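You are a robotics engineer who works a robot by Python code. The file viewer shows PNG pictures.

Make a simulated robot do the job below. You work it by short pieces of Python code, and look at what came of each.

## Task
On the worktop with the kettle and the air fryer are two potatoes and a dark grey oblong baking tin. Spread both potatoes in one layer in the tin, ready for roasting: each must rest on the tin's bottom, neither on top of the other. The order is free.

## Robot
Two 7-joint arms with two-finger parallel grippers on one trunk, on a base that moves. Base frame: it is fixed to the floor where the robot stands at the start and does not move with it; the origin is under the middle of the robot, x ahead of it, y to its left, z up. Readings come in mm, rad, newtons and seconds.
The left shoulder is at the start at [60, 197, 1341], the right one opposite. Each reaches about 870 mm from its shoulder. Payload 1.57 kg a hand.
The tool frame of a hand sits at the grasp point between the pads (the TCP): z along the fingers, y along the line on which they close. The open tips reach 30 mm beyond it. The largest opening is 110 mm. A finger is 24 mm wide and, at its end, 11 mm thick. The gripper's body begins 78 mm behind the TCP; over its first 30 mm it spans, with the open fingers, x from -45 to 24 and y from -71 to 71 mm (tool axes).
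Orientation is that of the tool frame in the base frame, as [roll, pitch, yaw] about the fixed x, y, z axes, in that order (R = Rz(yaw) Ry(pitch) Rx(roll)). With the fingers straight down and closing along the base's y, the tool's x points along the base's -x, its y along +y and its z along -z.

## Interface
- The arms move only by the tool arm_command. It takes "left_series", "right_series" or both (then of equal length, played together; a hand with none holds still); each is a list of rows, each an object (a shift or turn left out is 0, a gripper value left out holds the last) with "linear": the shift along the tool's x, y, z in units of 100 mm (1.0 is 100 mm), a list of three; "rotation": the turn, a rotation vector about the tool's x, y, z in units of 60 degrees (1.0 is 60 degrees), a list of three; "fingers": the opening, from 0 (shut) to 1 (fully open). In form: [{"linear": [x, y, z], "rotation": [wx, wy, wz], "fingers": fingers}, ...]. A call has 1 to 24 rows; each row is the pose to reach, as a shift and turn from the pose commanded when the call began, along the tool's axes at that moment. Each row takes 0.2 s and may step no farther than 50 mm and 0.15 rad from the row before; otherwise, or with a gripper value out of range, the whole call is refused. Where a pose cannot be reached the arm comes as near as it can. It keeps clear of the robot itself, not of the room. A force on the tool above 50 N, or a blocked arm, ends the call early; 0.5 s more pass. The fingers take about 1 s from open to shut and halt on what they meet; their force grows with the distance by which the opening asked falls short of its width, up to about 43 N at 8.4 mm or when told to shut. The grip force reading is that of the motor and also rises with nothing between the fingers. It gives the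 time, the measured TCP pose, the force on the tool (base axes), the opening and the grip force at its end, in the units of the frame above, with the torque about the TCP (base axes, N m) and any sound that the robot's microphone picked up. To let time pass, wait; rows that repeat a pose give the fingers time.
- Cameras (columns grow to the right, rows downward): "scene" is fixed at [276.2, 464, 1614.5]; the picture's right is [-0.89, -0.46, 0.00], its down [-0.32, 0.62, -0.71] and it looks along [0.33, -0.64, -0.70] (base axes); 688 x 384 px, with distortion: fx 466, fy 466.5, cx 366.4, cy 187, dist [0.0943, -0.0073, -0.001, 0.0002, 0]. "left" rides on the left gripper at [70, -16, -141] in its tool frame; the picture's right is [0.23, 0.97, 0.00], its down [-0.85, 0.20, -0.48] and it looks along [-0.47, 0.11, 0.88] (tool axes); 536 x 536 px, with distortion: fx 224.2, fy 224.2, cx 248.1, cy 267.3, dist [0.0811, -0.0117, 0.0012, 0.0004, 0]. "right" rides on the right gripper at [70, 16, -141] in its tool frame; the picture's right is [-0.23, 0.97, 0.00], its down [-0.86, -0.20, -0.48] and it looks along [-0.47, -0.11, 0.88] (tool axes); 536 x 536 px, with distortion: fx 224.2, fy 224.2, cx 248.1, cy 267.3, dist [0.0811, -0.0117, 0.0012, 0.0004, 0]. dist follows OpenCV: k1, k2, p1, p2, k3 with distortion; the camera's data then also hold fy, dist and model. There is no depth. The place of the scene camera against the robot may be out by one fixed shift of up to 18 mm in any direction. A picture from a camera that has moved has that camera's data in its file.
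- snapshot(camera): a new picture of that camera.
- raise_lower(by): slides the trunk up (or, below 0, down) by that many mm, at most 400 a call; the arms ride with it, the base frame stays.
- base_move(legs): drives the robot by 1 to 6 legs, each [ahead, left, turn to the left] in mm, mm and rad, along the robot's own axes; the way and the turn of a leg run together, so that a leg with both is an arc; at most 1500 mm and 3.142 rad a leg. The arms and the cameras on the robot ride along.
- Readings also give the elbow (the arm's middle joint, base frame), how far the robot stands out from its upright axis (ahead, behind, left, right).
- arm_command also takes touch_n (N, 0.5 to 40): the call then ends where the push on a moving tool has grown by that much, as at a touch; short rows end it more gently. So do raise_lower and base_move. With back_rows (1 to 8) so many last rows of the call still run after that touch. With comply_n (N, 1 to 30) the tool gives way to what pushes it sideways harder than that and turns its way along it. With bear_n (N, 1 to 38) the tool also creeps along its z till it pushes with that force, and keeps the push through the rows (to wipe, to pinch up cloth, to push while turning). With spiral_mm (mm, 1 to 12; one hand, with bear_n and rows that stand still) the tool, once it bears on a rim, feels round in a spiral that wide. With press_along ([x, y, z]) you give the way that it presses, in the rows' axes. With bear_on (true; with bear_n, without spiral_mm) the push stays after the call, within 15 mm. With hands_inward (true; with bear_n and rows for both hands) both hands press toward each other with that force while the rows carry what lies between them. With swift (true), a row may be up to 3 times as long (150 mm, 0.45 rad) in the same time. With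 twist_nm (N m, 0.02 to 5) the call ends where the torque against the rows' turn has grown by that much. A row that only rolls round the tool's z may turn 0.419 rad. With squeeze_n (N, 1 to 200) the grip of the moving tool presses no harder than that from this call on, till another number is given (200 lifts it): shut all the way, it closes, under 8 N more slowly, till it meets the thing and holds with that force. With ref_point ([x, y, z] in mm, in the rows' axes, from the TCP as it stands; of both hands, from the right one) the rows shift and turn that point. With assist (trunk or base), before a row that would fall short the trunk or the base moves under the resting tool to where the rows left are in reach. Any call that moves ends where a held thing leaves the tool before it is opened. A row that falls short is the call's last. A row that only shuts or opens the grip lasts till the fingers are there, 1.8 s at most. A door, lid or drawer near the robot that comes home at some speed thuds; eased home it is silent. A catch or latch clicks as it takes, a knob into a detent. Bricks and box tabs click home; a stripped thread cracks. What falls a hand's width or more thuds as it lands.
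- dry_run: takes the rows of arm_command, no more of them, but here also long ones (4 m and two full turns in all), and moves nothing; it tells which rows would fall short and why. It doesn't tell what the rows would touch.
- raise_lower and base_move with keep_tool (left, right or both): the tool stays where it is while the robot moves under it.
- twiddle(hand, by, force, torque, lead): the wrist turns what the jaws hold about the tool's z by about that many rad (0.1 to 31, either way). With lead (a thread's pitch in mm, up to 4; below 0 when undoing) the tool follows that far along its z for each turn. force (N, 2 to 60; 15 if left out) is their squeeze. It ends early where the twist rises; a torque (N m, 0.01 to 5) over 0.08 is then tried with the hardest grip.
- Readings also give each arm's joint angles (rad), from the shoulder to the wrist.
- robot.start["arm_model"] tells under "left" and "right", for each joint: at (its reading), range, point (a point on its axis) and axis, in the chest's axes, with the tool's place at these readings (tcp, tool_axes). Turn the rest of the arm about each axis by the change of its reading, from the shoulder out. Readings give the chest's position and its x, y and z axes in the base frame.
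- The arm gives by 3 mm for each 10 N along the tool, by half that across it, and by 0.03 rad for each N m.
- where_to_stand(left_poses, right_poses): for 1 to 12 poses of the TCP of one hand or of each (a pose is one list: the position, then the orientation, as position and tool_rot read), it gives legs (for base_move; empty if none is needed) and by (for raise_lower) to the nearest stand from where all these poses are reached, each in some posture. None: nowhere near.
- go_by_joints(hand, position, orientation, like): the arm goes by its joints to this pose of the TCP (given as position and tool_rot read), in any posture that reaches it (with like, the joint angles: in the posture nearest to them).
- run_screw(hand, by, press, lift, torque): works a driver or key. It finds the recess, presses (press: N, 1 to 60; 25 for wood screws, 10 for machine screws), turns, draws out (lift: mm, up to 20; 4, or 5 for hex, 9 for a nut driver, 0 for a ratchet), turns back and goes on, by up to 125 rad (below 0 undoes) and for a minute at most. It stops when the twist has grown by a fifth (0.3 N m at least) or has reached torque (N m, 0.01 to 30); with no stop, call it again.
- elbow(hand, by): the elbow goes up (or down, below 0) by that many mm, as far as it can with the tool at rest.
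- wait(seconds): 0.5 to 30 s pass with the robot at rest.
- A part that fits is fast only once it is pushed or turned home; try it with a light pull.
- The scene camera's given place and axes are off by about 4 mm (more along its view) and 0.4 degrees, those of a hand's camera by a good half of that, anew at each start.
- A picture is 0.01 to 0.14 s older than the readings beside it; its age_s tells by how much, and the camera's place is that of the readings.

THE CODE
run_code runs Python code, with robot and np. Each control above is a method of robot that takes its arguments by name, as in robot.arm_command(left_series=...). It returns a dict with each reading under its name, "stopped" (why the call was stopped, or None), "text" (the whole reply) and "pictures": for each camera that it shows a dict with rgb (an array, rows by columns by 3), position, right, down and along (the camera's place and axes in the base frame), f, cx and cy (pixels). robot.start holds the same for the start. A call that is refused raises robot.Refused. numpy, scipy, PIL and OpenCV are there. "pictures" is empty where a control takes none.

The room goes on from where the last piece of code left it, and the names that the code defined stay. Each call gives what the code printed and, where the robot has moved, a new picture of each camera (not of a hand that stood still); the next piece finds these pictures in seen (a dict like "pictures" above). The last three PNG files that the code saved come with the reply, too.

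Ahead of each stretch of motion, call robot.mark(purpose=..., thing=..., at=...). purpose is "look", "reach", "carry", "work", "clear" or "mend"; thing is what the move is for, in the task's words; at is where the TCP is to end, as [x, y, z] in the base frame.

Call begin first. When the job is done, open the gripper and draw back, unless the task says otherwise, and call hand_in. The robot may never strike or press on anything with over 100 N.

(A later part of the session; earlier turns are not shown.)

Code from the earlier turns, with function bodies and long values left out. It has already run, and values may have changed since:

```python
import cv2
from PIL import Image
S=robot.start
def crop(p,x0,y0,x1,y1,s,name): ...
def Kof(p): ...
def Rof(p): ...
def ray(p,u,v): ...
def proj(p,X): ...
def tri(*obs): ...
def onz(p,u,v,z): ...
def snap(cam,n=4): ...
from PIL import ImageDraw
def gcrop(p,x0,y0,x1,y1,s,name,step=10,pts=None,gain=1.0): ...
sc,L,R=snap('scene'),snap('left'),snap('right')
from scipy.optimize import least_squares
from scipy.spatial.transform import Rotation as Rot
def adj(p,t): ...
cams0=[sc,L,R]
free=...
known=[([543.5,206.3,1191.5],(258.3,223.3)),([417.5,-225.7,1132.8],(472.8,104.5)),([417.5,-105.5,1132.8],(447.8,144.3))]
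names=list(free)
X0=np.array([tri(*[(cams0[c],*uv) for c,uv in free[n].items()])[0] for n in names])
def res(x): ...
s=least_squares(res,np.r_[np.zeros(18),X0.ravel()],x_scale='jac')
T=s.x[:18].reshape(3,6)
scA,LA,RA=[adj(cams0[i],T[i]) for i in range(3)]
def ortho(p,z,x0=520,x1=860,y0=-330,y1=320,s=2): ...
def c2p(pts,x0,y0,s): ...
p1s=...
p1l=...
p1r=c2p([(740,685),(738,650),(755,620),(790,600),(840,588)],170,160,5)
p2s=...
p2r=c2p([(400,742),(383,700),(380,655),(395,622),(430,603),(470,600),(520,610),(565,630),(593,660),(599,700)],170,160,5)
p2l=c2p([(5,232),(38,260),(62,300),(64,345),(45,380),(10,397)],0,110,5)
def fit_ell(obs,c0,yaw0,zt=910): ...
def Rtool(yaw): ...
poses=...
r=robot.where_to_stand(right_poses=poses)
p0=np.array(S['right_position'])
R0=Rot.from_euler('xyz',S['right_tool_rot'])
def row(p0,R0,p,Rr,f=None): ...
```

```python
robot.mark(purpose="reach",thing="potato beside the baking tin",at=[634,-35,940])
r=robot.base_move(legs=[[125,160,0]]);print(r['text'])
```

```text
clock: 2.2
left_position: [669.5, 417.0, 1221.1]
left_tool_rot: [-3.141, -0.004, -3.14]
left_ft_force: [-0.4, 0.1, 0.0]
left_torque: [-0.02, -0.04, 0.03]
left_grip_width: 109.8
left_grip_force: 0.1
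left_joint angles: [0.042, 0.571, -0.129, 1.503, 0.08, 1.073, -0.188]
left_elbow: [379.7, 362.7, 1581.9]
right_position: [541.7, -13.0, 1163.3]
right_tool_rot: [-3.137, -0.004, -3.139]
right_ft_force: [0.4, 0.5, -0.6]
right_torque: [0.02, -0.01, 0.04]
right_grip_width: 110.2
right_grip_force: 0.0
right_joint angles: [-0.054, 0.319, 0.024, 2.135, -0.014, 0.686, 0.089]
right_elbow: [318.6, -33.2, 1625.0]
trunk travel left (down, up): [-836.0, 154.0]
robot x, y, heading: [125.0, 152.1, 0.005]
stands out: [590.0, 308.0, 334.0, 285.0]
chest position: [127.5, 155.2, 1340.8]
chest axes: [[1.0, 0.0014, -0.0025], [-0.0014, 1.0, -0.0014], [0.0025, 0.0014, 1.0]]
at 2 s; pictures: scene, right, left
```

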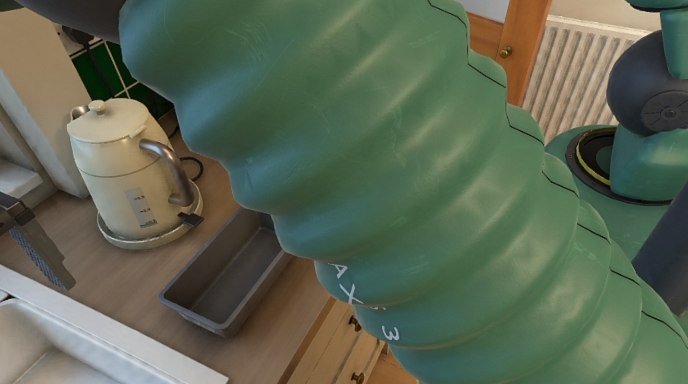

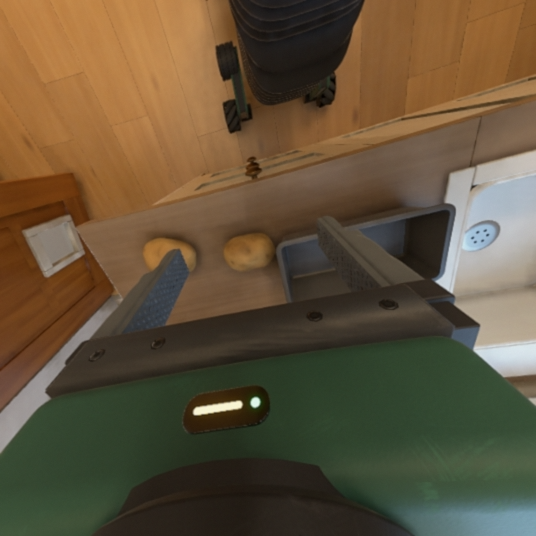

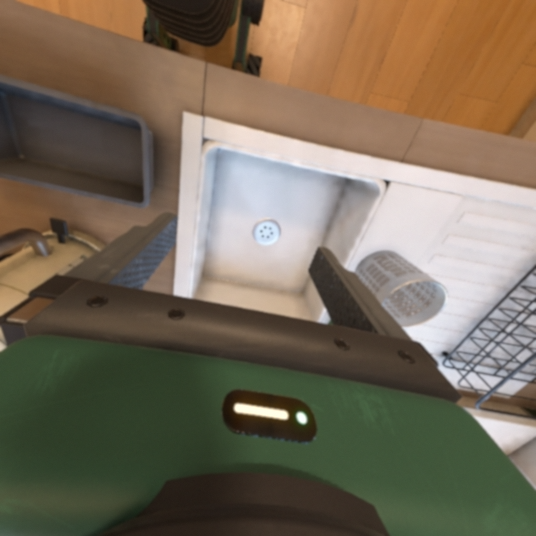

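```python
last=r
sc1,L1,R1=snap('scene'),snap('left'),snap('right')
gcrop(R1,130,200,330,320,7,'a.png',gain=1.3)
gcrop(R1,260,150,500,320,6,'b.png',gain=1.5)
gcrop(L1,0,60,220,260,6,'c.png',gain=1.7)
```

```text
at 2 s; pictures: a.png, b.png, c.png
```

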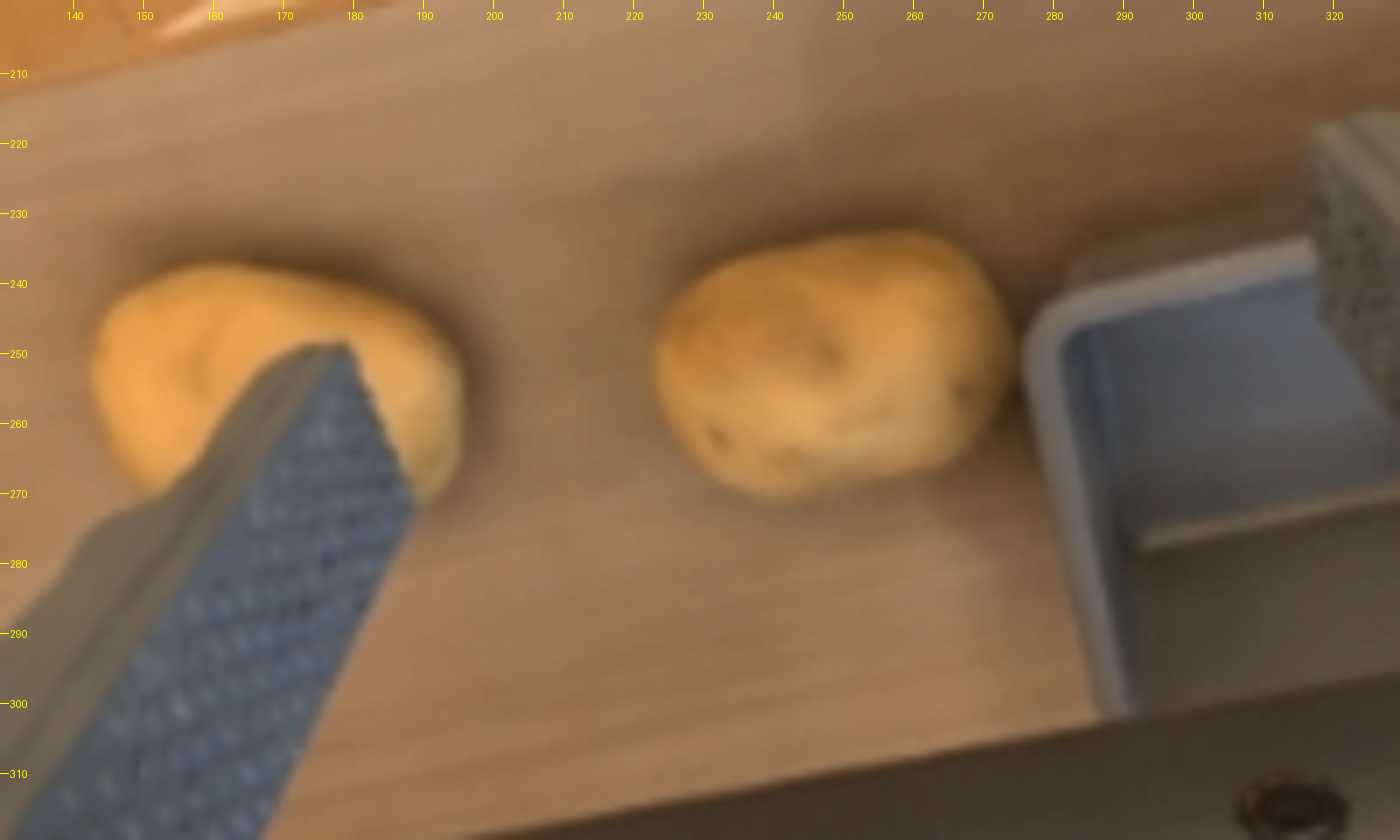

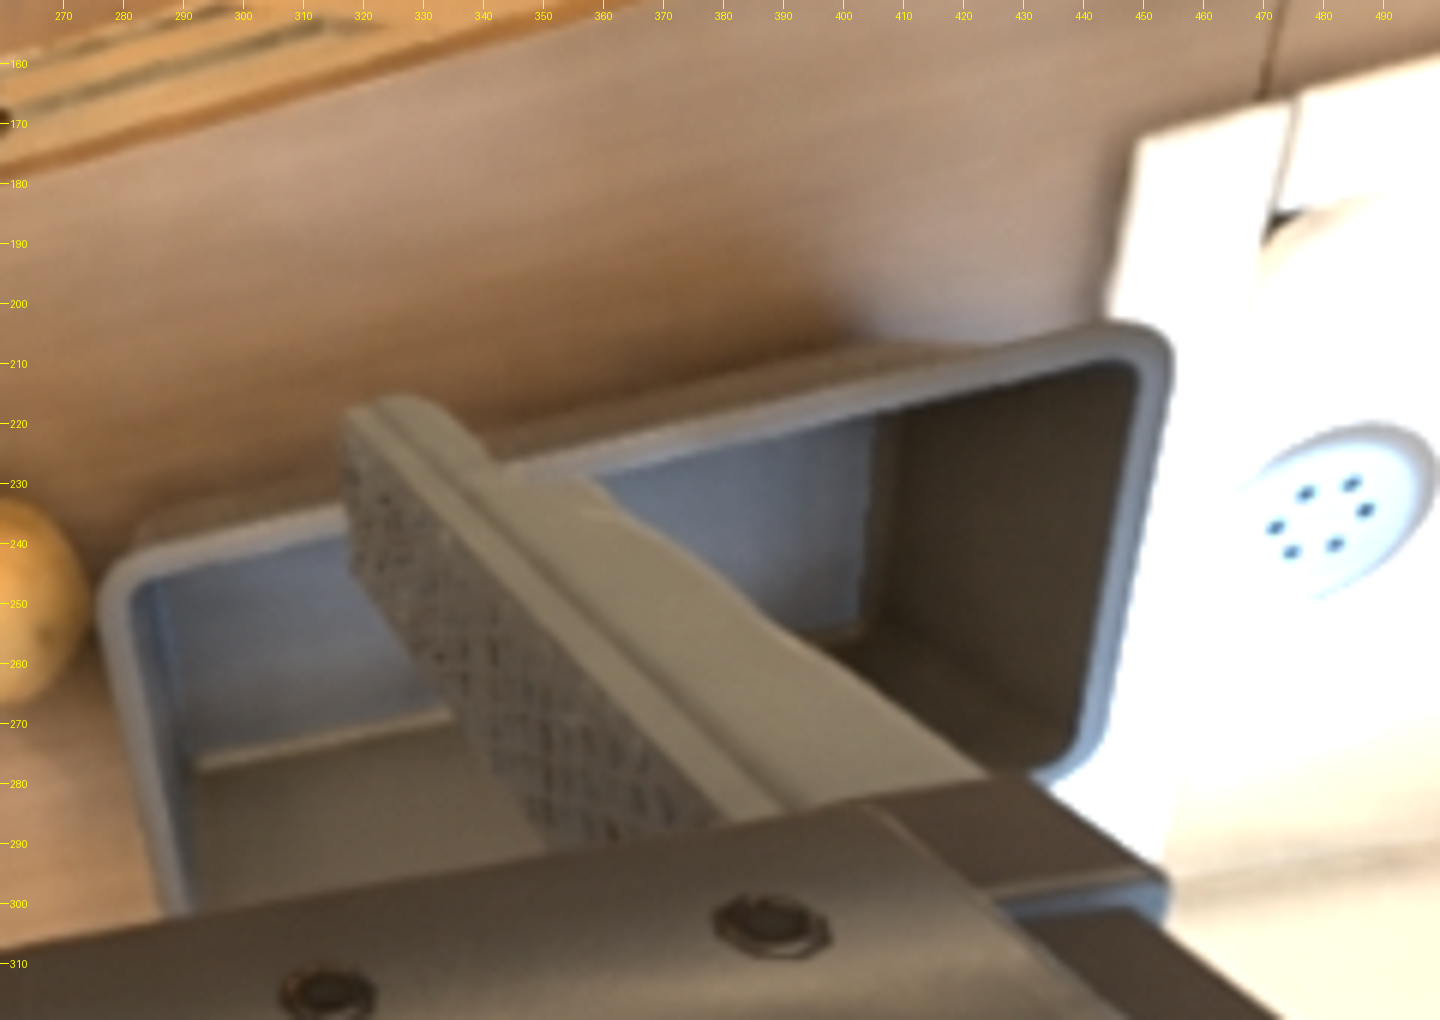

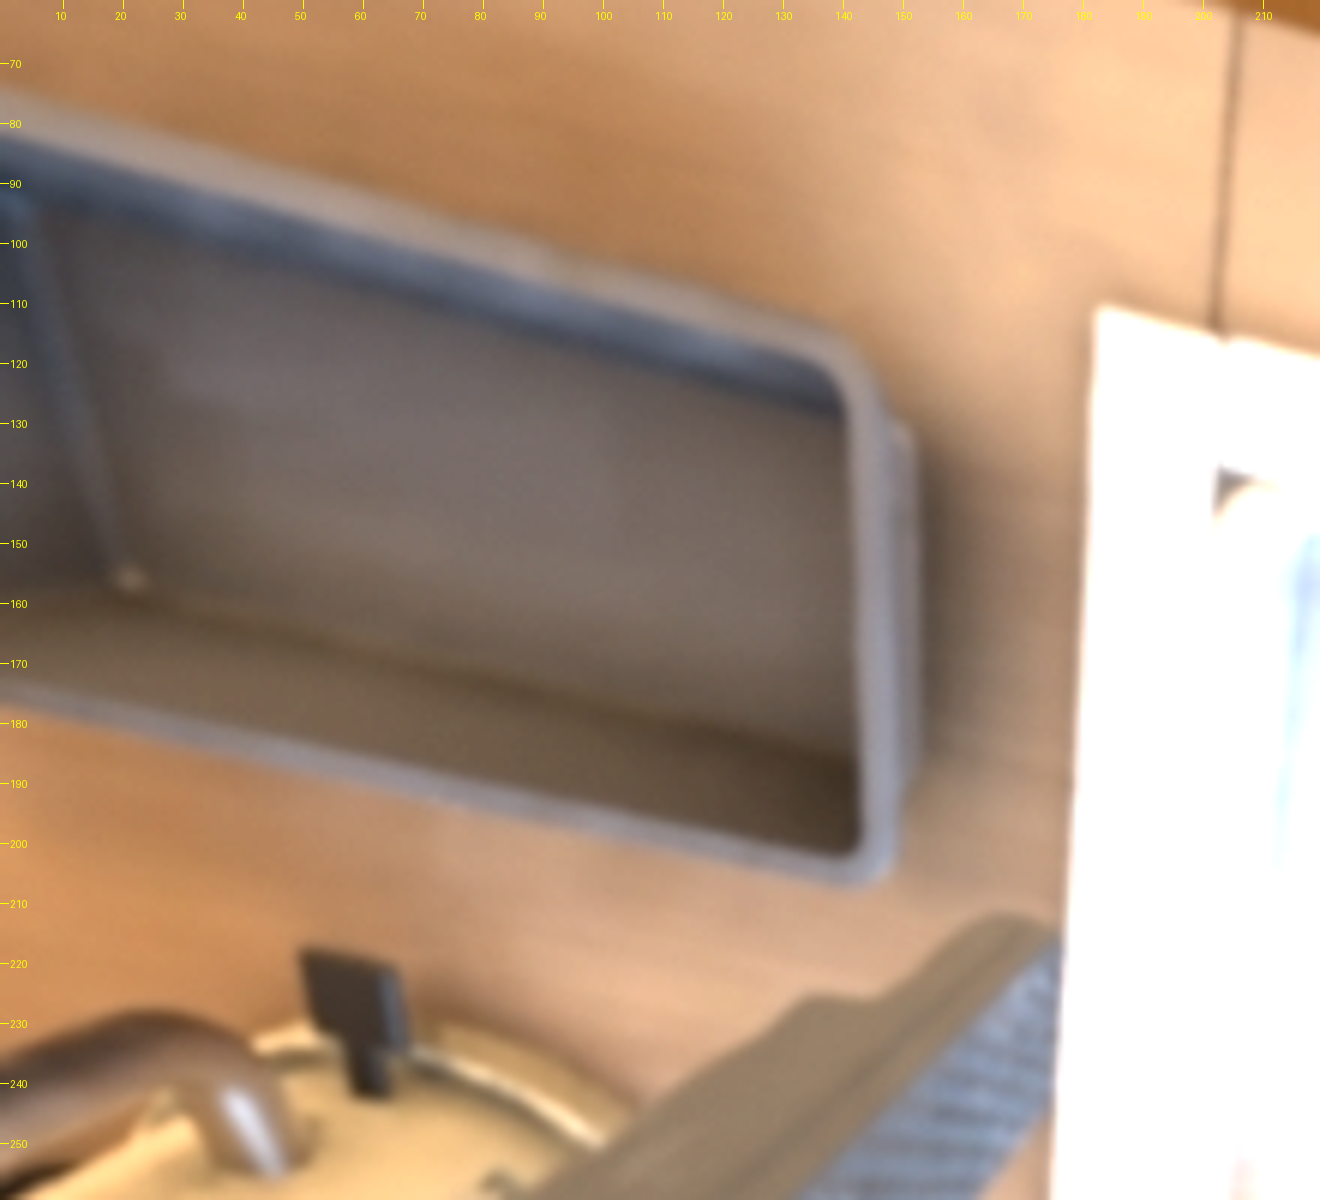

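```python
# hand-camera errors expressed in the camera's own axes (shared by all pictures of that camera)
def adjc(p,t):
    Rm=Rof(p).T;return adj(p,np.r_[Rm@t[:3],Rm@t[3:6]])
cams=[sc,L,R,L1,R1];grp=[0,1,2,1,2]
free['sink'].update({3:(182.3,110.2),4:(449,172.3)})
free['eye'].update({4:(246.8,250)})
free['NRi'].update({4:(282.2,247.3)})
free['NLi'].update({3:(138.8,122.8),4:(448.3,210.8)})
free['FLi'].update({3:(141.6,200.8),4:(436.6,275.8)})
free['botFL'].update({4:(403,254.5)})
free['botFR']={0:(259.5,227.5),3:(21,155.7),4:(292.8,277)}
free['cor'].update({4:(76,227.5)})
free['p2'].update({4:(169,255.5)})
free['lever']={0:(194.3,225.6),3:(65.7,220.3)}
def BA():
    global names,XS,CA,TT
    names=list(free);n=len(cams)
    X0=np.array([tri(*[(cams[c],*uv) for c,uv in free[k].items()])[0] for k in names])
    def getc(x): return [adjc(cams[i],x[6*grp[i]:6*grp[i]+6]+x[18+6*i:24+6*i]) for i in range(n)]
    def res(x):
        cs=getc(x);X=dict(zip(names,x[18+6*n:].reshape(-1,3)));r=[]
        for k in names:
            w=0.3 if k in('p2','botFL','cor') else 1
            for c,uv in free[k].items(): r+=list(w*(proj(cs[c],X[k])[0]-uv)/0.6)
        for Xk,uv in known: r+=list((proj(cs[0],Xk)[0]-uv)/1.2)
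        r+=list(x[:3]/11)+list(x[3:6]/0.005)
        for i in(1,2): r+=list(x[6*i:6*i+3]/2)+list(x[6*i+3:6*i+6]/0.003)
        for i in range(n): r+=list(x[18+6*i:21+6*i]/0.7)+list(x[21+6*i:24+6*i]/0.0015)
        r+=[(X['NRi'][2]-X['NLi'][2]),(X['FLi'][2]-X['NLi'][2])]
        for a in('k2','k3'): r+=list((X[a][:2]-X['k1'][:2])/2)
        return np.array(r)
    s=least_squares(res,np.r_[np.zeros(18+6*n),X0.ravel()],x_scale='jac',loss='soft_l1',max_nfev=40)
    TT=s.x[:18].reshape(3,6);print(s.cost,TT)
    XS=dict(zip(names,s.x[18+6*n:].reshape(-1,3)));CA=getc(s.x)
    for k in names:print(k,XS[k].round(1))
BA()
p1r1=c2p([(655,360),(668,310),(700,275),(745,252),(820,240),(890,229),(940,240),(980,280),(1008,330),(1008,375),(985,425),(945,467),(870,485),(790,498),(730,485),(690,445),(665,405)],130,200,7)
p2r1=c2p([(140,490),(108,440),(90,370),(108,315),(160,278),(210,264),(270,268),(350,285),(410,312),(450,355),(464,400),(460,460),(430,500)],130,200,7)
print(fit_ell([(CA[0],p1s),(CA[1],p1l),(CA[2],p1r),(CA[4],p1r1)],[625,-45,934],1.57))
print(fit_ell([(CA[0],p2s),(CA[1],p2l),(CA[2],p2r),(CA[4],p2r1)],[616,-178,934],1.2))
ortho(CA[4],935,540,760,-260,60,4).save('a.png')
```

```text
10.037788578513695 [[ 1.9876 10.0783  3.9071 -0.0032  0.0053 -0.0006]
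 [ 0.7146  2.0413  0.6812 -0.0037  0.     -0.0007]
 [ 0.2573 -0.5124  0.6312  0.0006  0.0009 -0.0017]]
k1 [524.6  -2.4 781.8]
k2 [525.1  -2.4 652.7]
k3 [524.8  -2.7 367.8]
cor [ 534.9 -322.4  911.6]
sink [585.4 289.8 914.1]
eye [623.5 -36.  956.6]
pan [ 554.  -181.1  497.7]
pan2 [ 554.5 -182.   214.1]
NRi [621.2  21.4 980.2]
NLi [617.1 249.2 980. ]
FLi [724.5 251.6 979.7]
p2 [ 613.9 -177.7  935.6]
botFL [715.1 238.4 916.3]
botFR [718.5  36.3 916.8]
lever [807.  105.7 944.4]
(array([634.73, -35.22, 937.89,  47.25,  33.96,  29.2 ,   1.53]), np.float64(27.09))
(array([ 616.  , -178.55,  933.84,   48.06,   35.9 ,   27.76,    1.18]), np.float64(35.65))
at 2 s; pictures: a.png
```

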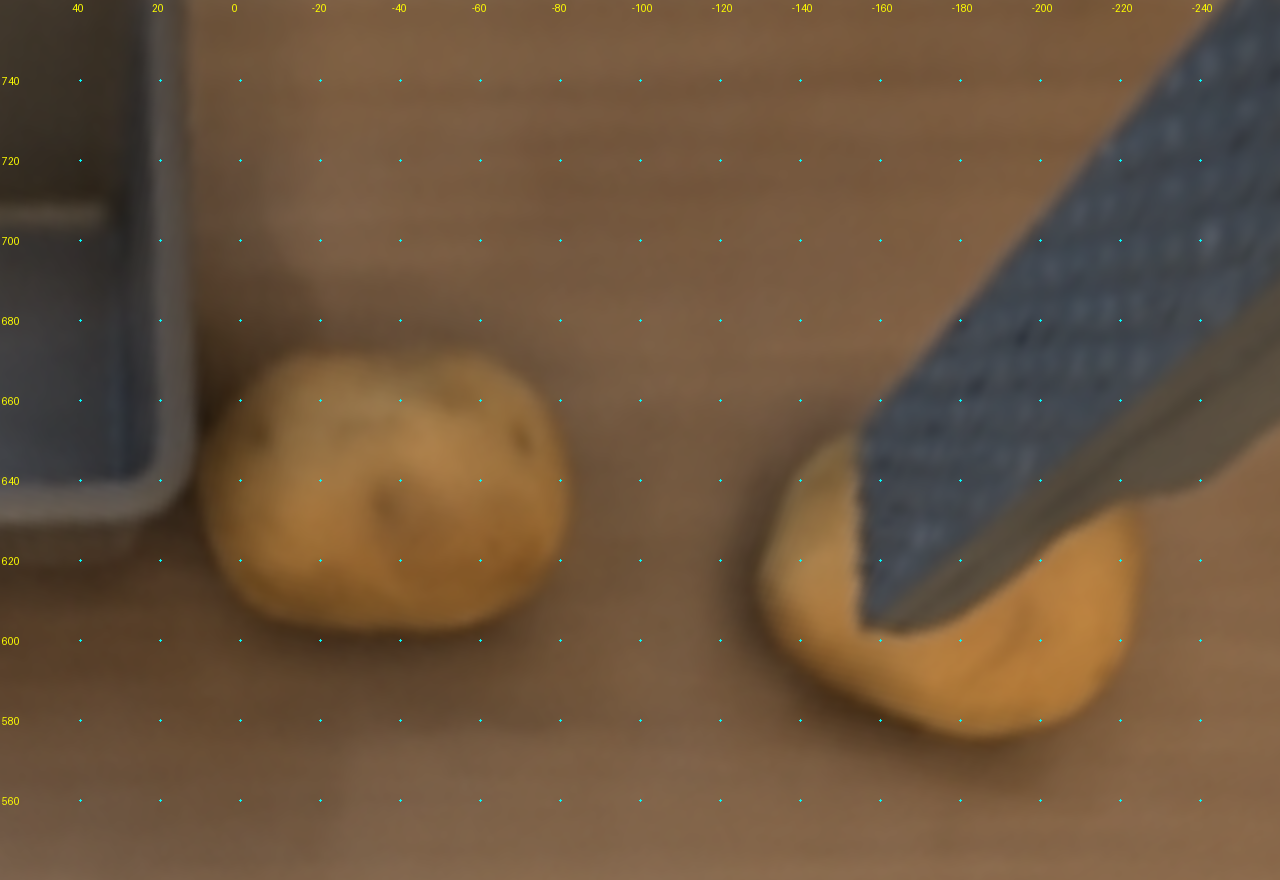

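```python
from scipy.spatial.transform import Slerp
def cur(): return np.array(last['right_position']),Rot.from_euler('xyz',last['right_tool_rot'])
def ease(n,a=0.25):
    t=(np.arange(n)+.5)/n;v=np.minimum(1,np.minimum(t,1-t)/a);return np.cumsum(v)/v.sum()
def bez(C,t):
    C=np.array(C,float)
    while len(C)>1:C=C[:-1]*(1-t)+C[1:]*t
    return C[0]
def path(ctrl,Rg,n,f0=None,f1=None,rs=(0,1)):
    p0,R0=cur();C=[p0]+list(ctrl);ts=np.linspace(0,1,400);Q=np.array([bez(C,t) for t in ts]);a=np.r_[0,np.cumsum(np.linalg.norm(np.diff(Q,axis=0),axis=1))];a/=a[-1]
    sl=Slerp([0,1],Rot.concatenate([R0,Rg]));out=[]
    for s in ease(n):
        out.append((bez(C,np.interp(s,a,ts)),sl(np.clip((s-rs[0])/(rs[1]-rs[0]),0,1)),None if f1 is None else f0+(f1-f0)*s))
    return out
def rows(W):
    p0,R0=cur();return [row(p0,R0,*w) for w in W]
def go(W,**k):
    global last
    last=robot.arm_command(right_series=rows(W),**k)
    print({a:last[a] for a in('stopped','clock','right_position','right_tool_rot','right_ft_force','right_torque','right_grip_width','right_grip_force')},[l for l in last['text'].split('\n') if 'sound' in l.lower() or 'short' in l.lower()])
    return last
W=path([[630,-35,1130],[636,-37,1035]],Rtool(np.pi/2),15,1,0.82)
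print(robot.dry_run(right_series=rows(W))['text'])
robot.mark(purpose="reach",thing="potato beside the baking tin",at=[636,-37,949])
go(W)
R2=snap('right');R2A=adjc(R2,TT[2])
ortho(R2A,935,540,760,-200,120,4).save('a.png')
ortho(R2A,980,580,780,-30,290,4).save('b.png')
```

```text
every row is in reach
{'stopped': None, 'clock': 6.3, 'right_position': [637.2, -40.4, 1036.6], 'right_tool_rot': [3.138, -0.004, 1.567], 'right_ft_force': [0.4, -0.8, -0.5], 'right_torque': [0.03, -0.01, -0.05], 'right_grip_width': 91.9, 'right_grip_force': 0.2} []
at 6 s; pictures: scene, right, a.png, b.png
```

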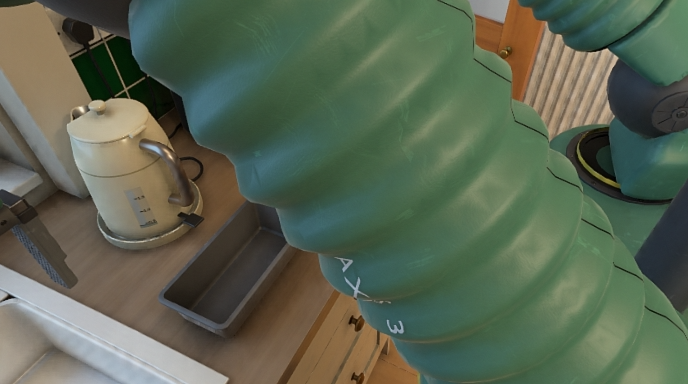

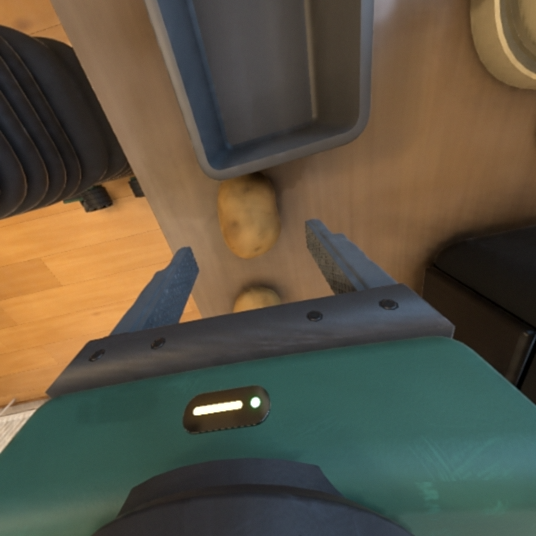

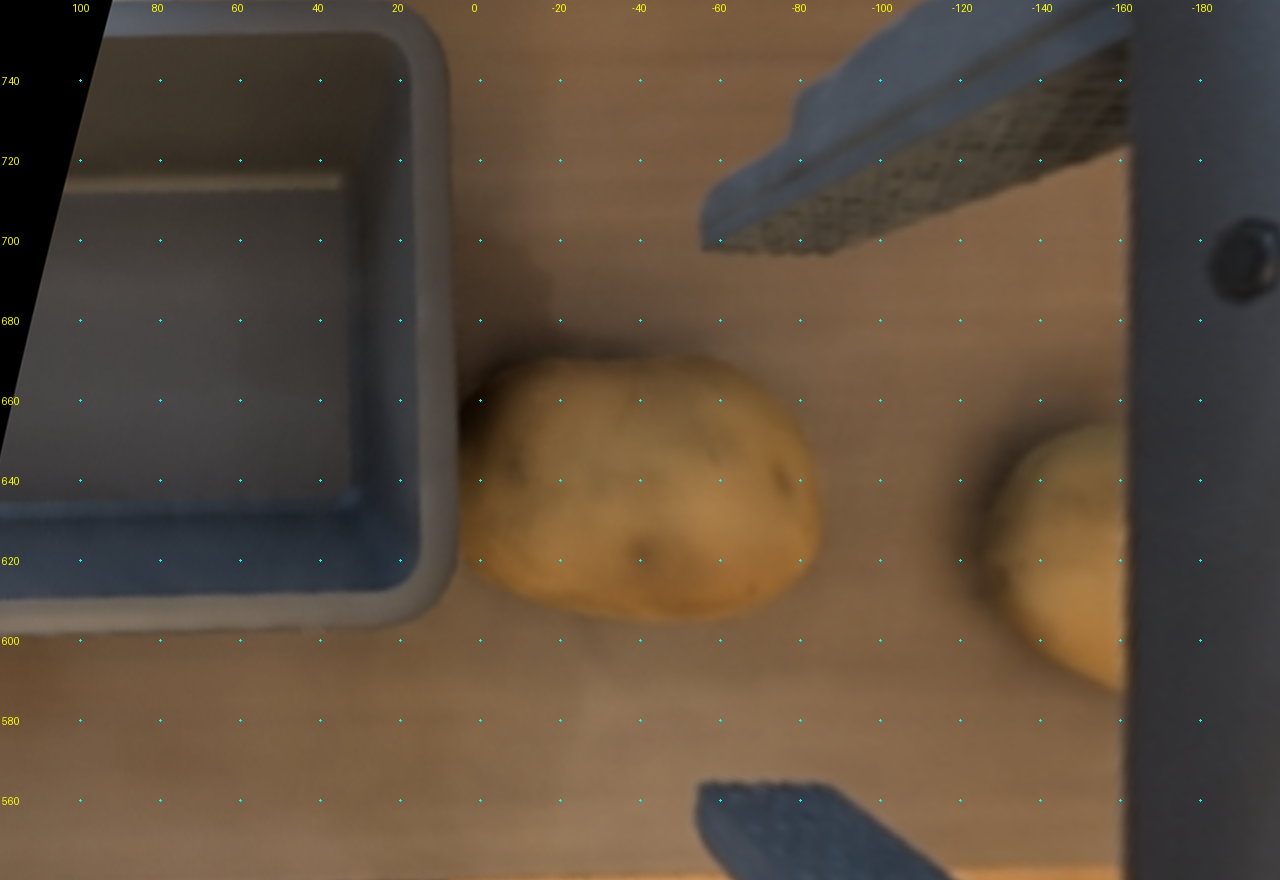

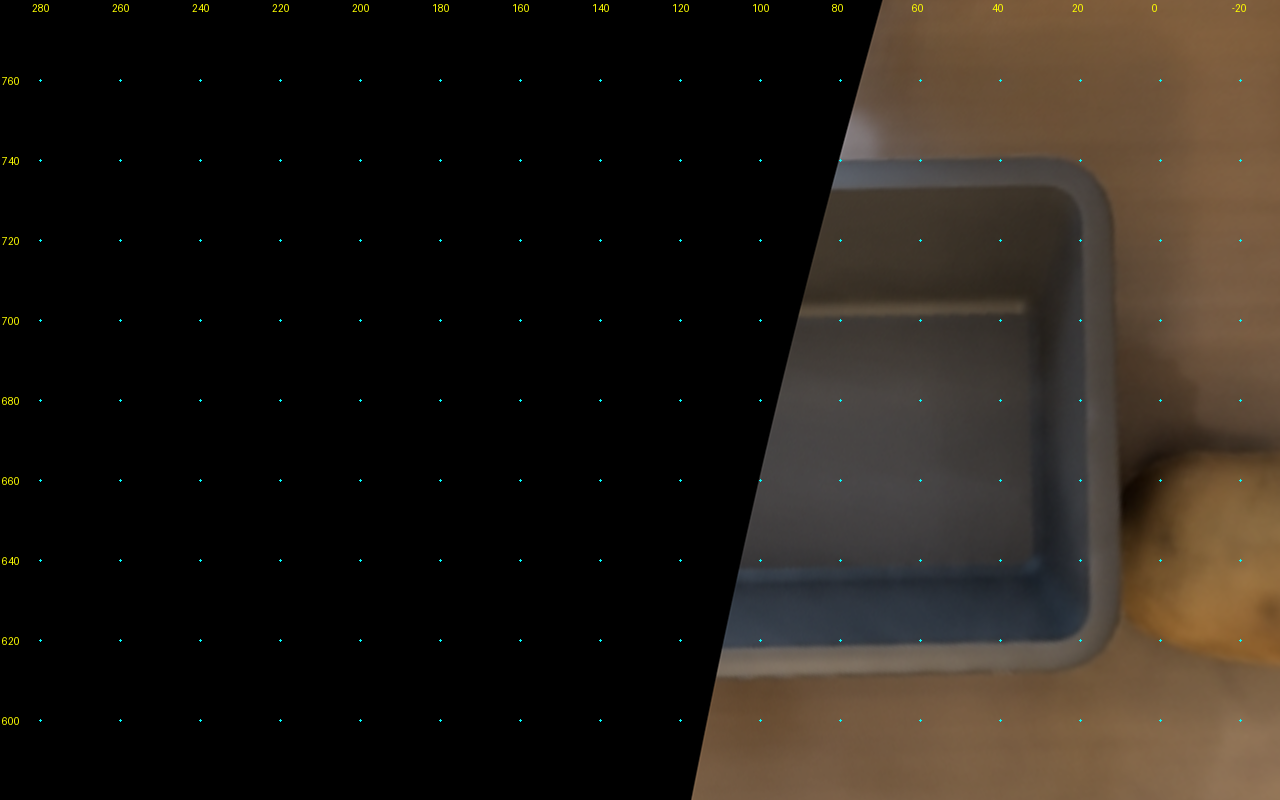

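```python
p0,R0=cur()
s_=8;ys=np.arange(-80,80,1/s_);zs=np.arange(-70,40,1/s_)
Z,Y=np.meshgrid(zs,ys,indexing='ij');G=p0+R0.apply(np.stack([np.full(Z.shape,11.5),Y,Z],-1).reshape(-1,3))
def fproj(p,G):
    c=(G-p['position'])@Rof(p).T;x=c[:,0]/c[:,2];y=c[:,1]/c[:,2];r2=x*x+y*y;k1,k2,p1,p2,_=p['dist'];f=1+k1*r2+k2*r2*r2
    return (x*f+2*p1*x*y+p2*(r2+2*x*x))*p['f']+p['cx'],(y*f+p1*(r2+2*y*y)+2*p2*x*y)*p['fy']+p['cy']
u,v=fproj(R2A,G)
im=Image.fromarray(np.clip(cv2.remap(R2['rgb'],u.reshape(Z.shape).astype('f'),v.reshape(Z.shape).astype('f'),cv2.INTER_CUBIC)*1.5,0,255).astype('uint8'));d=ImageDraw.Draw(im)
for y in range(-70,80,10):
    d.text(((y+80)*s_,2),str(y),fill='yellow')
    for z in range(-60,40,10): d.ellipse([(y+80)*s_-1,(z+70)*s_-1,(y+80)*s_+1,(z+70)*s_+1],fill='cyan');d.text((2,(z+70)*s_),str(z),fill='yellow')
im.save('a.png')
q=dict(R2A);q['rgb']=np.clip(q['rgb']*1.9,0,255).astype('uint8')
ortho(q,917,600,760,-10,130,7).save('b.png')
print(last['text'])
```

```text
clock: 6.3
left_position: [669.6, 415.5, 1221.5]
left_tool_rot: [3.14, -0.002, -3.14]
left_ft_force: [-0.6, -0.4, 0.7]
left_torque: [-0.01, 0.01, 0.03]
left_grip_width: 109.8
left_grip_force: 0.1
left_joint angles: [0.042, 0.569, -0.129, 1.504, 0.079, 1.073, -0.187]
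left_elbow: [384.1, 363.0, 1584.3]
right_position: [637.2, -40.4, 1036.6]
right_tool_rot: [3.138, -0.004, 1.567]
right_ft_force: [0.4, -0.8, -0.5]
right_torque: [0.03, -0.01, -0.05]
right_grip_width: 91.9
right_grip_force: 0.2
right_joint angles: [-0.218, 0.846, -0.279, 1.761, 0.393, 0.583, 1.276]
right_elbow: [440.3, 0.5, 1520.1]
right joints allow a turn about the tool's z of: [1.92, -5.411]
trunk travel left (down, up): [-836.0, 154.0]
robot x, y, heading: [124.0, 153.6, 0.0]
stands out: [590.0, 308.0, 332.0, 285.0]
chest position: [128.8, 153.2, 1340.9]
chest axes: [[1.0, 0.0013, -0.0027], [-0.0013, 1.0, -0.0003], [0.0027, 0.0003, 1.0]]
at 6 s; pictures: a.png, b.png
```

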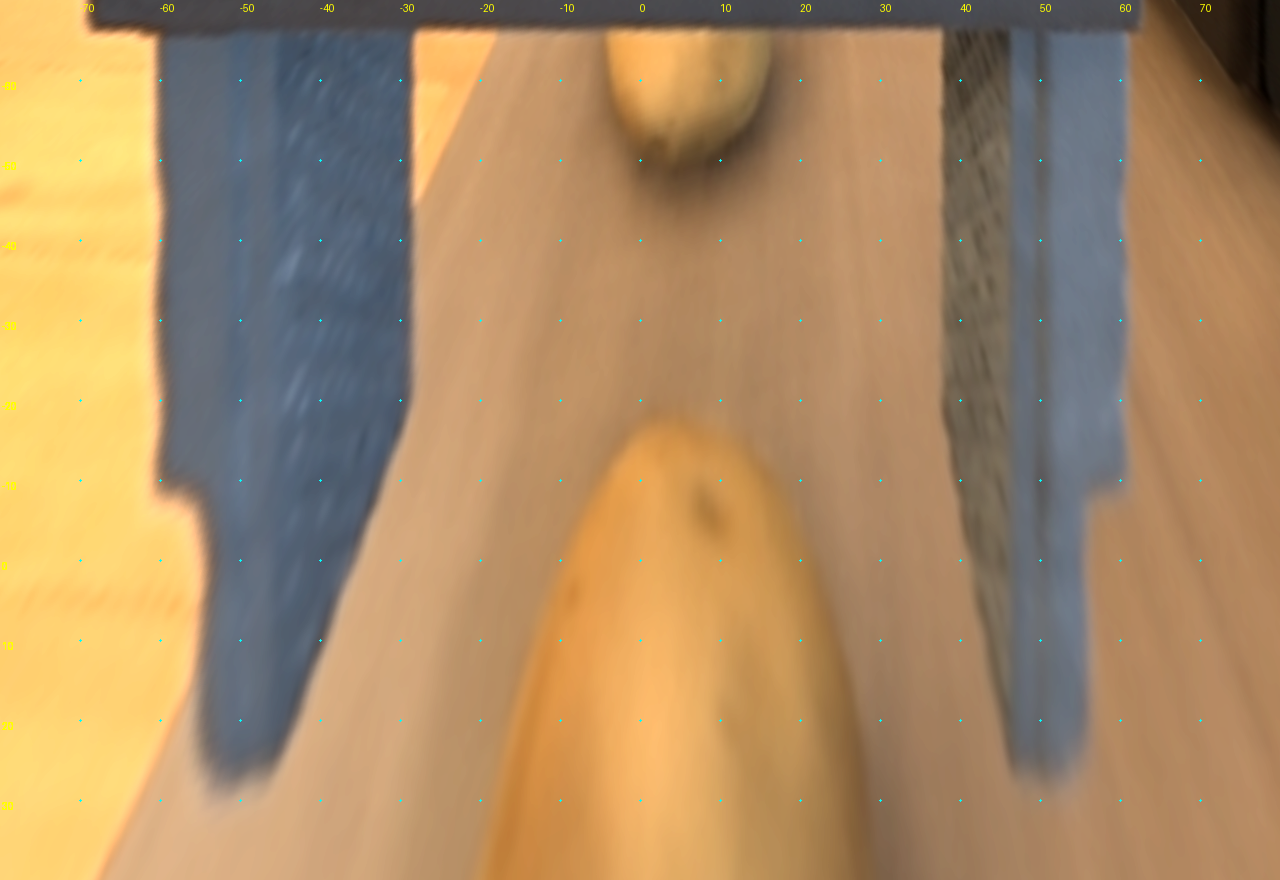

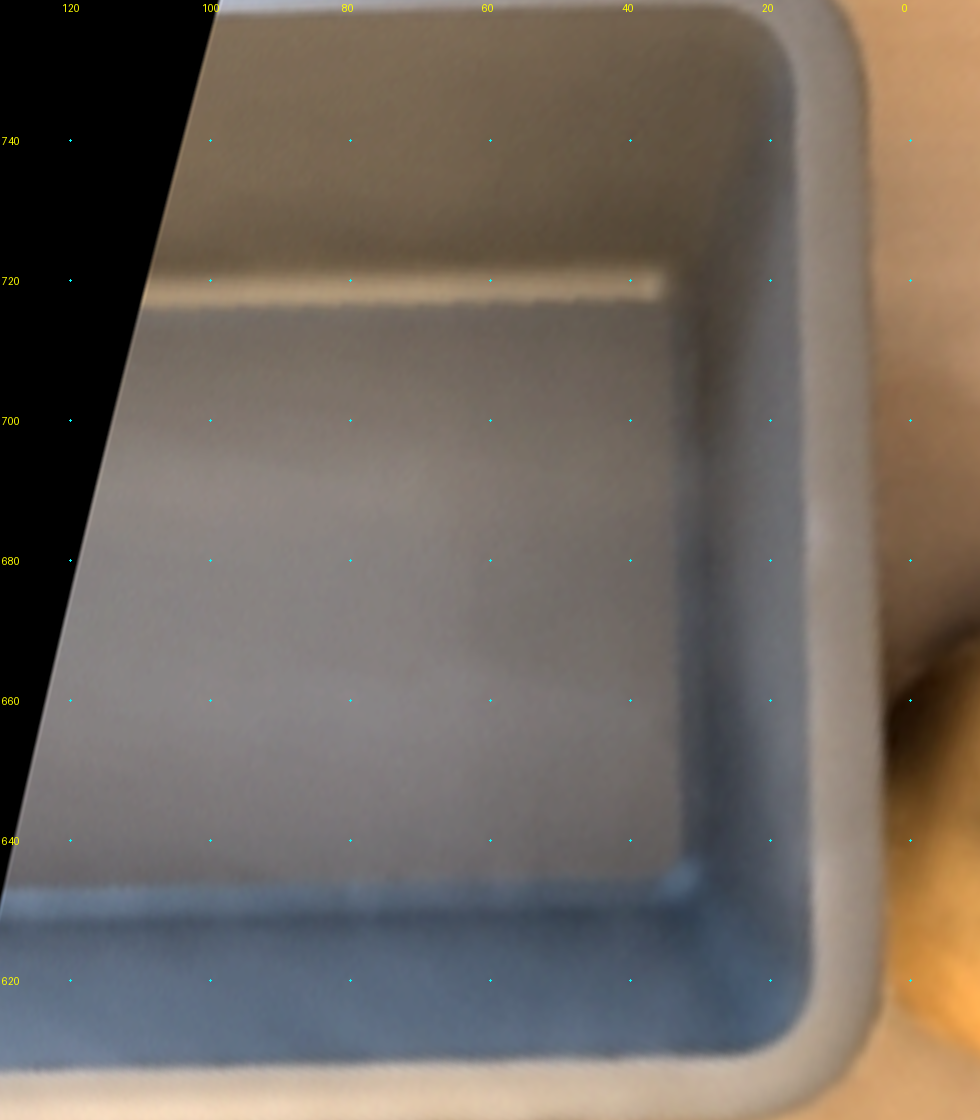

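```python
robot.mark(purpose="reach",thing="potato beside the baking tin",at=[638,-38,952])
W=path([[638,-38,952]],Rtool(np.pi/2-0.01),6)
W.append((W[-1][0],W[-1][1],0.0))
go(W,squeeze_n=18)
```

```text
{'stopped': None, 'clock': 9.5, 'right_position': [637.1, -38.3, 950.7], 'right_tool_rot': [-3.14, 0.005, 1.567], 'right_ft_force': [0.4, 0.5, -0.4], 'right_torque': [0.04, -0.02, 0.01], 'right_grip_width': 65.3, 'right_grip_force': 15.6} []
at 10 s; pictures: scene, right
```

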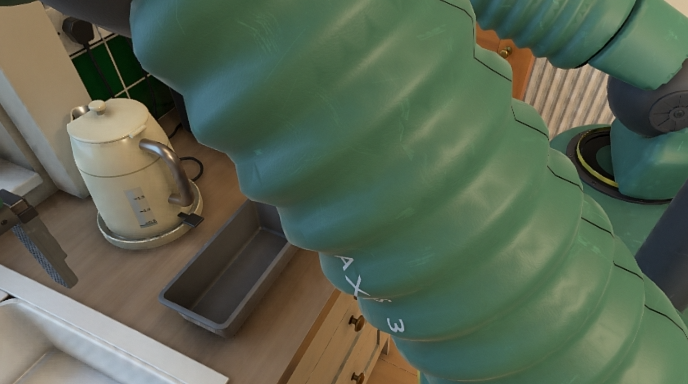

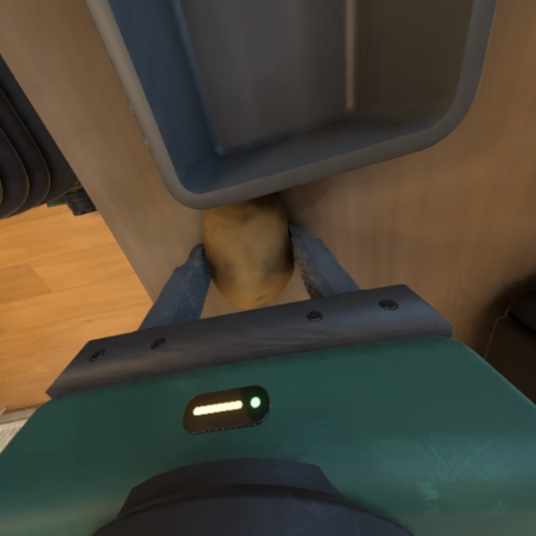

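```python
YT=np.pi/2+0.022
W=path([[637,-54,1000],[637,-72,1085],[660,-30,1080],[673,140,1070],[673,189,1062],[673.2,189,1030]],Rtool(YT),15)
print(np.array([w[0] for w in W]).round())
t=robot.dry_run(right_series=rows(W))['text'];print(t)
if t.startswith('every row'):
    robot.mark(purpose="carry",thing="first potato into the baking tin",at=[673,189,954])
    go(W)
    R3=snap('right');R3A=adjc(R3,TT[2]);q=dict(R3A);q['rgb']=np.clip(q['rgb']*1.5,0,255).astype('uint8')
    ortho(q,980,580,780,0,300,4).save('a.png')
```

```text
[[ 637.  -40.  955.]
 [ 637.  -43.  966.]
 [ 638.  -47.  986.]
 [ 639.  -49. 1015.]
 [ 644.  -38. 1043.]
 [ 650.  -14. 1059.]
 [ 656.   16. 1066.]
 [ 660.   46. 1068.]
 [ 664.   76. 1068.]
 [ 667.  107. 1066.]
 [ 670.  137. 1061.]
 [ 672.  165. 1054.]
 [ 673.  183. 1044.]
 [ 673.  189. 1034.]
 [ 673.  189. 1030.]]
every row is in reach
{'stopped': None, 'clock': 13.6, 'right_position': [673.7, 189.0, 1030.0], 'right_tool_rot': [-3.141, -0.001, 1.592], 'right_ft_force': [0.2, 0.0, -1.2], 'right_torque': [0.0, 0.01, 0.0], 'right_grip_width': 65.3, 'right_grip_force': 15.9} []
at 14 s; pictures: scene, right, a.png
```

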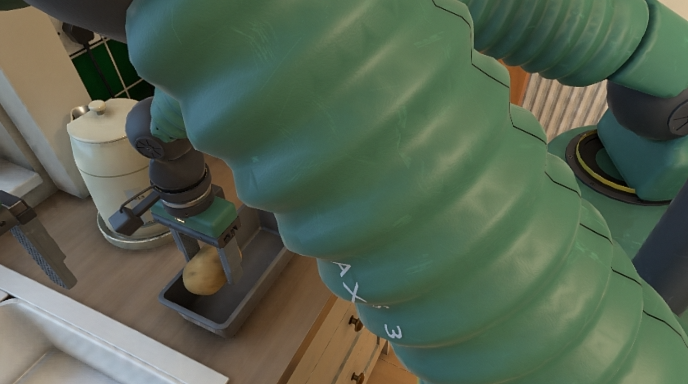

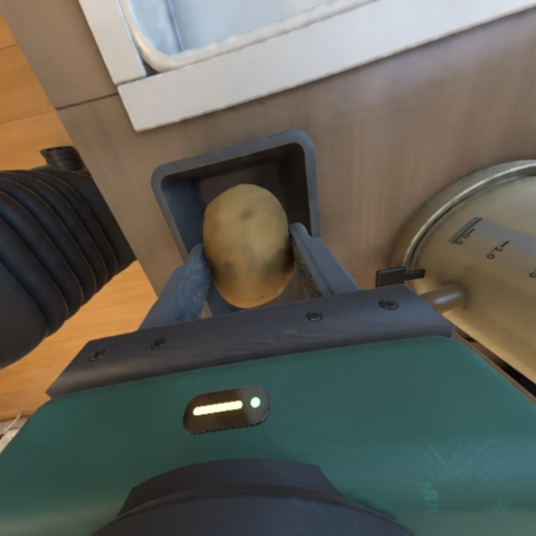

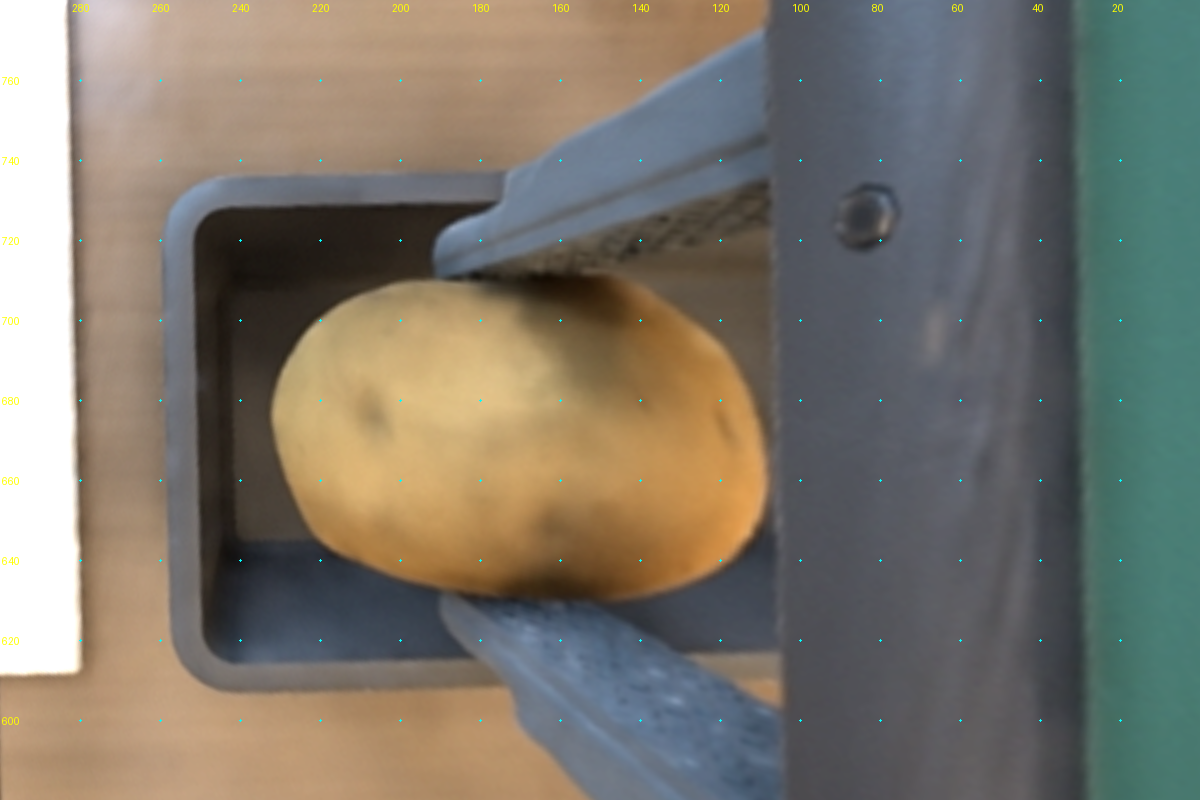

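```python
robot.mark(purpose="carry",thing="first potato into the baking tin",at=[672.3,189,954])
W=[(np.array([672.3,189,z]),Rtool(YT),None) for z in (1010,990,970,958,954,951,949)]
go(W,touch_n=3.5);print(last['text'][:300])
```

```text
{'stopped': "stopped in row 7 (right hand): the force on the tool changed by as much as was asked; the commanded pose now lies on the row's line, as far along as the tool got", 'clock': 17.7, 'right_position': [672.4, 187.8, 955.4], 'right_tool_rot': [-3.141, 0.001, 1.592], 'right_ft_force': [0.4, 0.5, -1.4], 'right_torque': [0.02, 0.0, 0.05], 'right_grip_width': 65.3, 'right_grip_force': 15.5} []
clock: 17.7
left_position: [670.0, 416.8, 1222.0]
left_tool_rot: [-3.141, -0.002, -3.14]
left_ft_force: [0.7, 0.7, 0.5]
left_torque: [0.01, 0.03, 0.02]
left_grip_width: 109.8
left_grip_force: 0.1
left_joint angles: [0.04, 0.569, -0.129, 1.506, 0.079, 1.072, -0.187]
left_elbow: [379.6, 363.8, 1581.3]
at 18 s; pictures: scene, right
```

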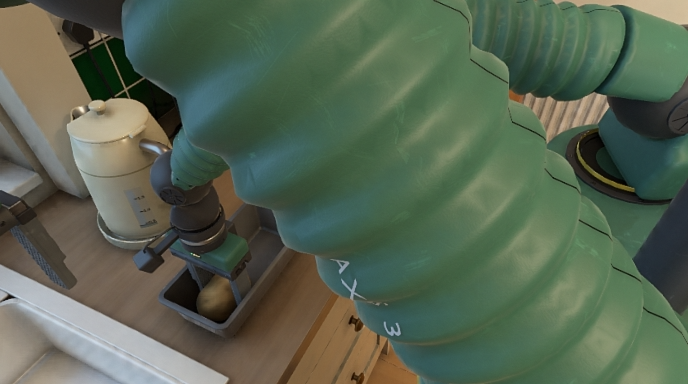

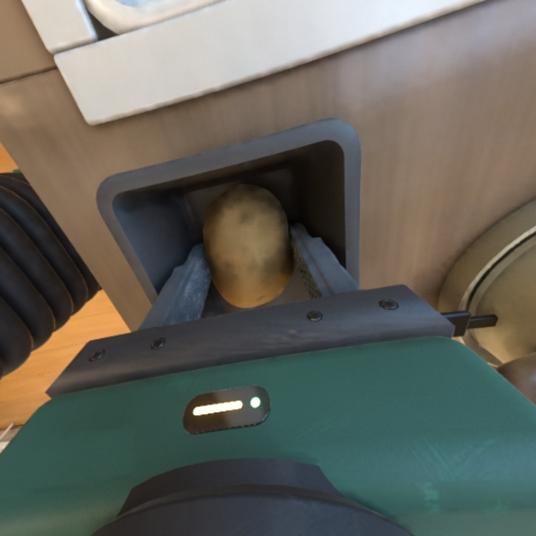

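```python
robot.mark(purpose="clear",thing="first potato in the baking tin",at=[672,188,1030])
p,Rr=cur()
go([(p,Rr,0.655)])
if last['right_grip_width']>69.5 and last['right_grip_force']<3:
    W=path([[672.4,188,1060],[672.4,205,1100],[660,120,1075],[625,-130,1075],[616,-179,1070],[616,-179,1030]],Rtool(1.19),19,rs=(0.2,0.95))
    W=[(w[0],w[1],0.655 if i<5 else min(0.88,0.655+0.045*(i-4))) for i,w in enumerate(W)]
    print(np.array([[*w[0],w[2]] for w in W]).round(2))
    t=robot.dry_run(right_series=rows(W))['text'];print(t)
    if t.startswith('every row'):
        robot.mark(purpose="reach",thing="second potato",at=[616,-179,952])
        go(W)
        R4=snap('right');R4A=adjc(R4,TT[2]);ortho(R4A,935,530,750,-290,-50,5).save('a.png')
```

```text
{'stopped': None, 'clock': 18.2, 'right_position': [672.1, 187.9, 955.5], 'right_tool_rot': [-3.141, 0.001, 1.592], 'right_ft_force': [0.2, -0.9, -1.5], 'right_torque': [0.02, -0.06, -0.02], 'right_grip_width': 71.8, 'right_grip_force': 0.0} []
[[ 672.11  187.91  959.04    0.66]
 [ 672.14  188.02  969.65    0.66]
 [ 672.15  188.32  987.34    0.66]
 [ 671.95  188.07 1012.09    0.66]
 [ 670.57  181.56 1043.01    0.66]
 [ 666.52  157.25 1064.73    0.7 ]
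 [ 661.55  125.11 1072.85    0.74]
 [ 656.58   92.01 1075.74    0.79]
 [ 651.64   58.78 1076.42    0.84]
 [ 646.74   25.54 1075.92    0.88]
 [ 641.85   -7.69 1074.64    0.88]
 [ 636.96  -40.88 1072.72    0.88]
 [ 632.06  -74.03 1070.09    0.88]
 [ 627.13 -107.07 1066.44    0.88]
 [ 622.45 -138.1  1061.13    0.88]
 [ 618.85 -161.45 1053.84    0.88]
 [ 616.63 -175.29 1043.4     0.88]
 [ 616.03 -178.82 1033.53    0.88]
 [ 616.   -179.   1030.      0.88]]
every row is in reach
{'stopped': None, 'clock': 23.0, 'right_position': [616.8, -178.6, 1028.2], 'right_tool_rot': [3.139, -0.004, 1.187], 'right_ft_force': [0.0, 0.0, 0.0], 'right_torque': [0.0, -0.04, 0.0], 'right_grip_width': 96.4, 'right_grip_force': 0.0} []
at 23 s; pictures: scene, right, a.png
```

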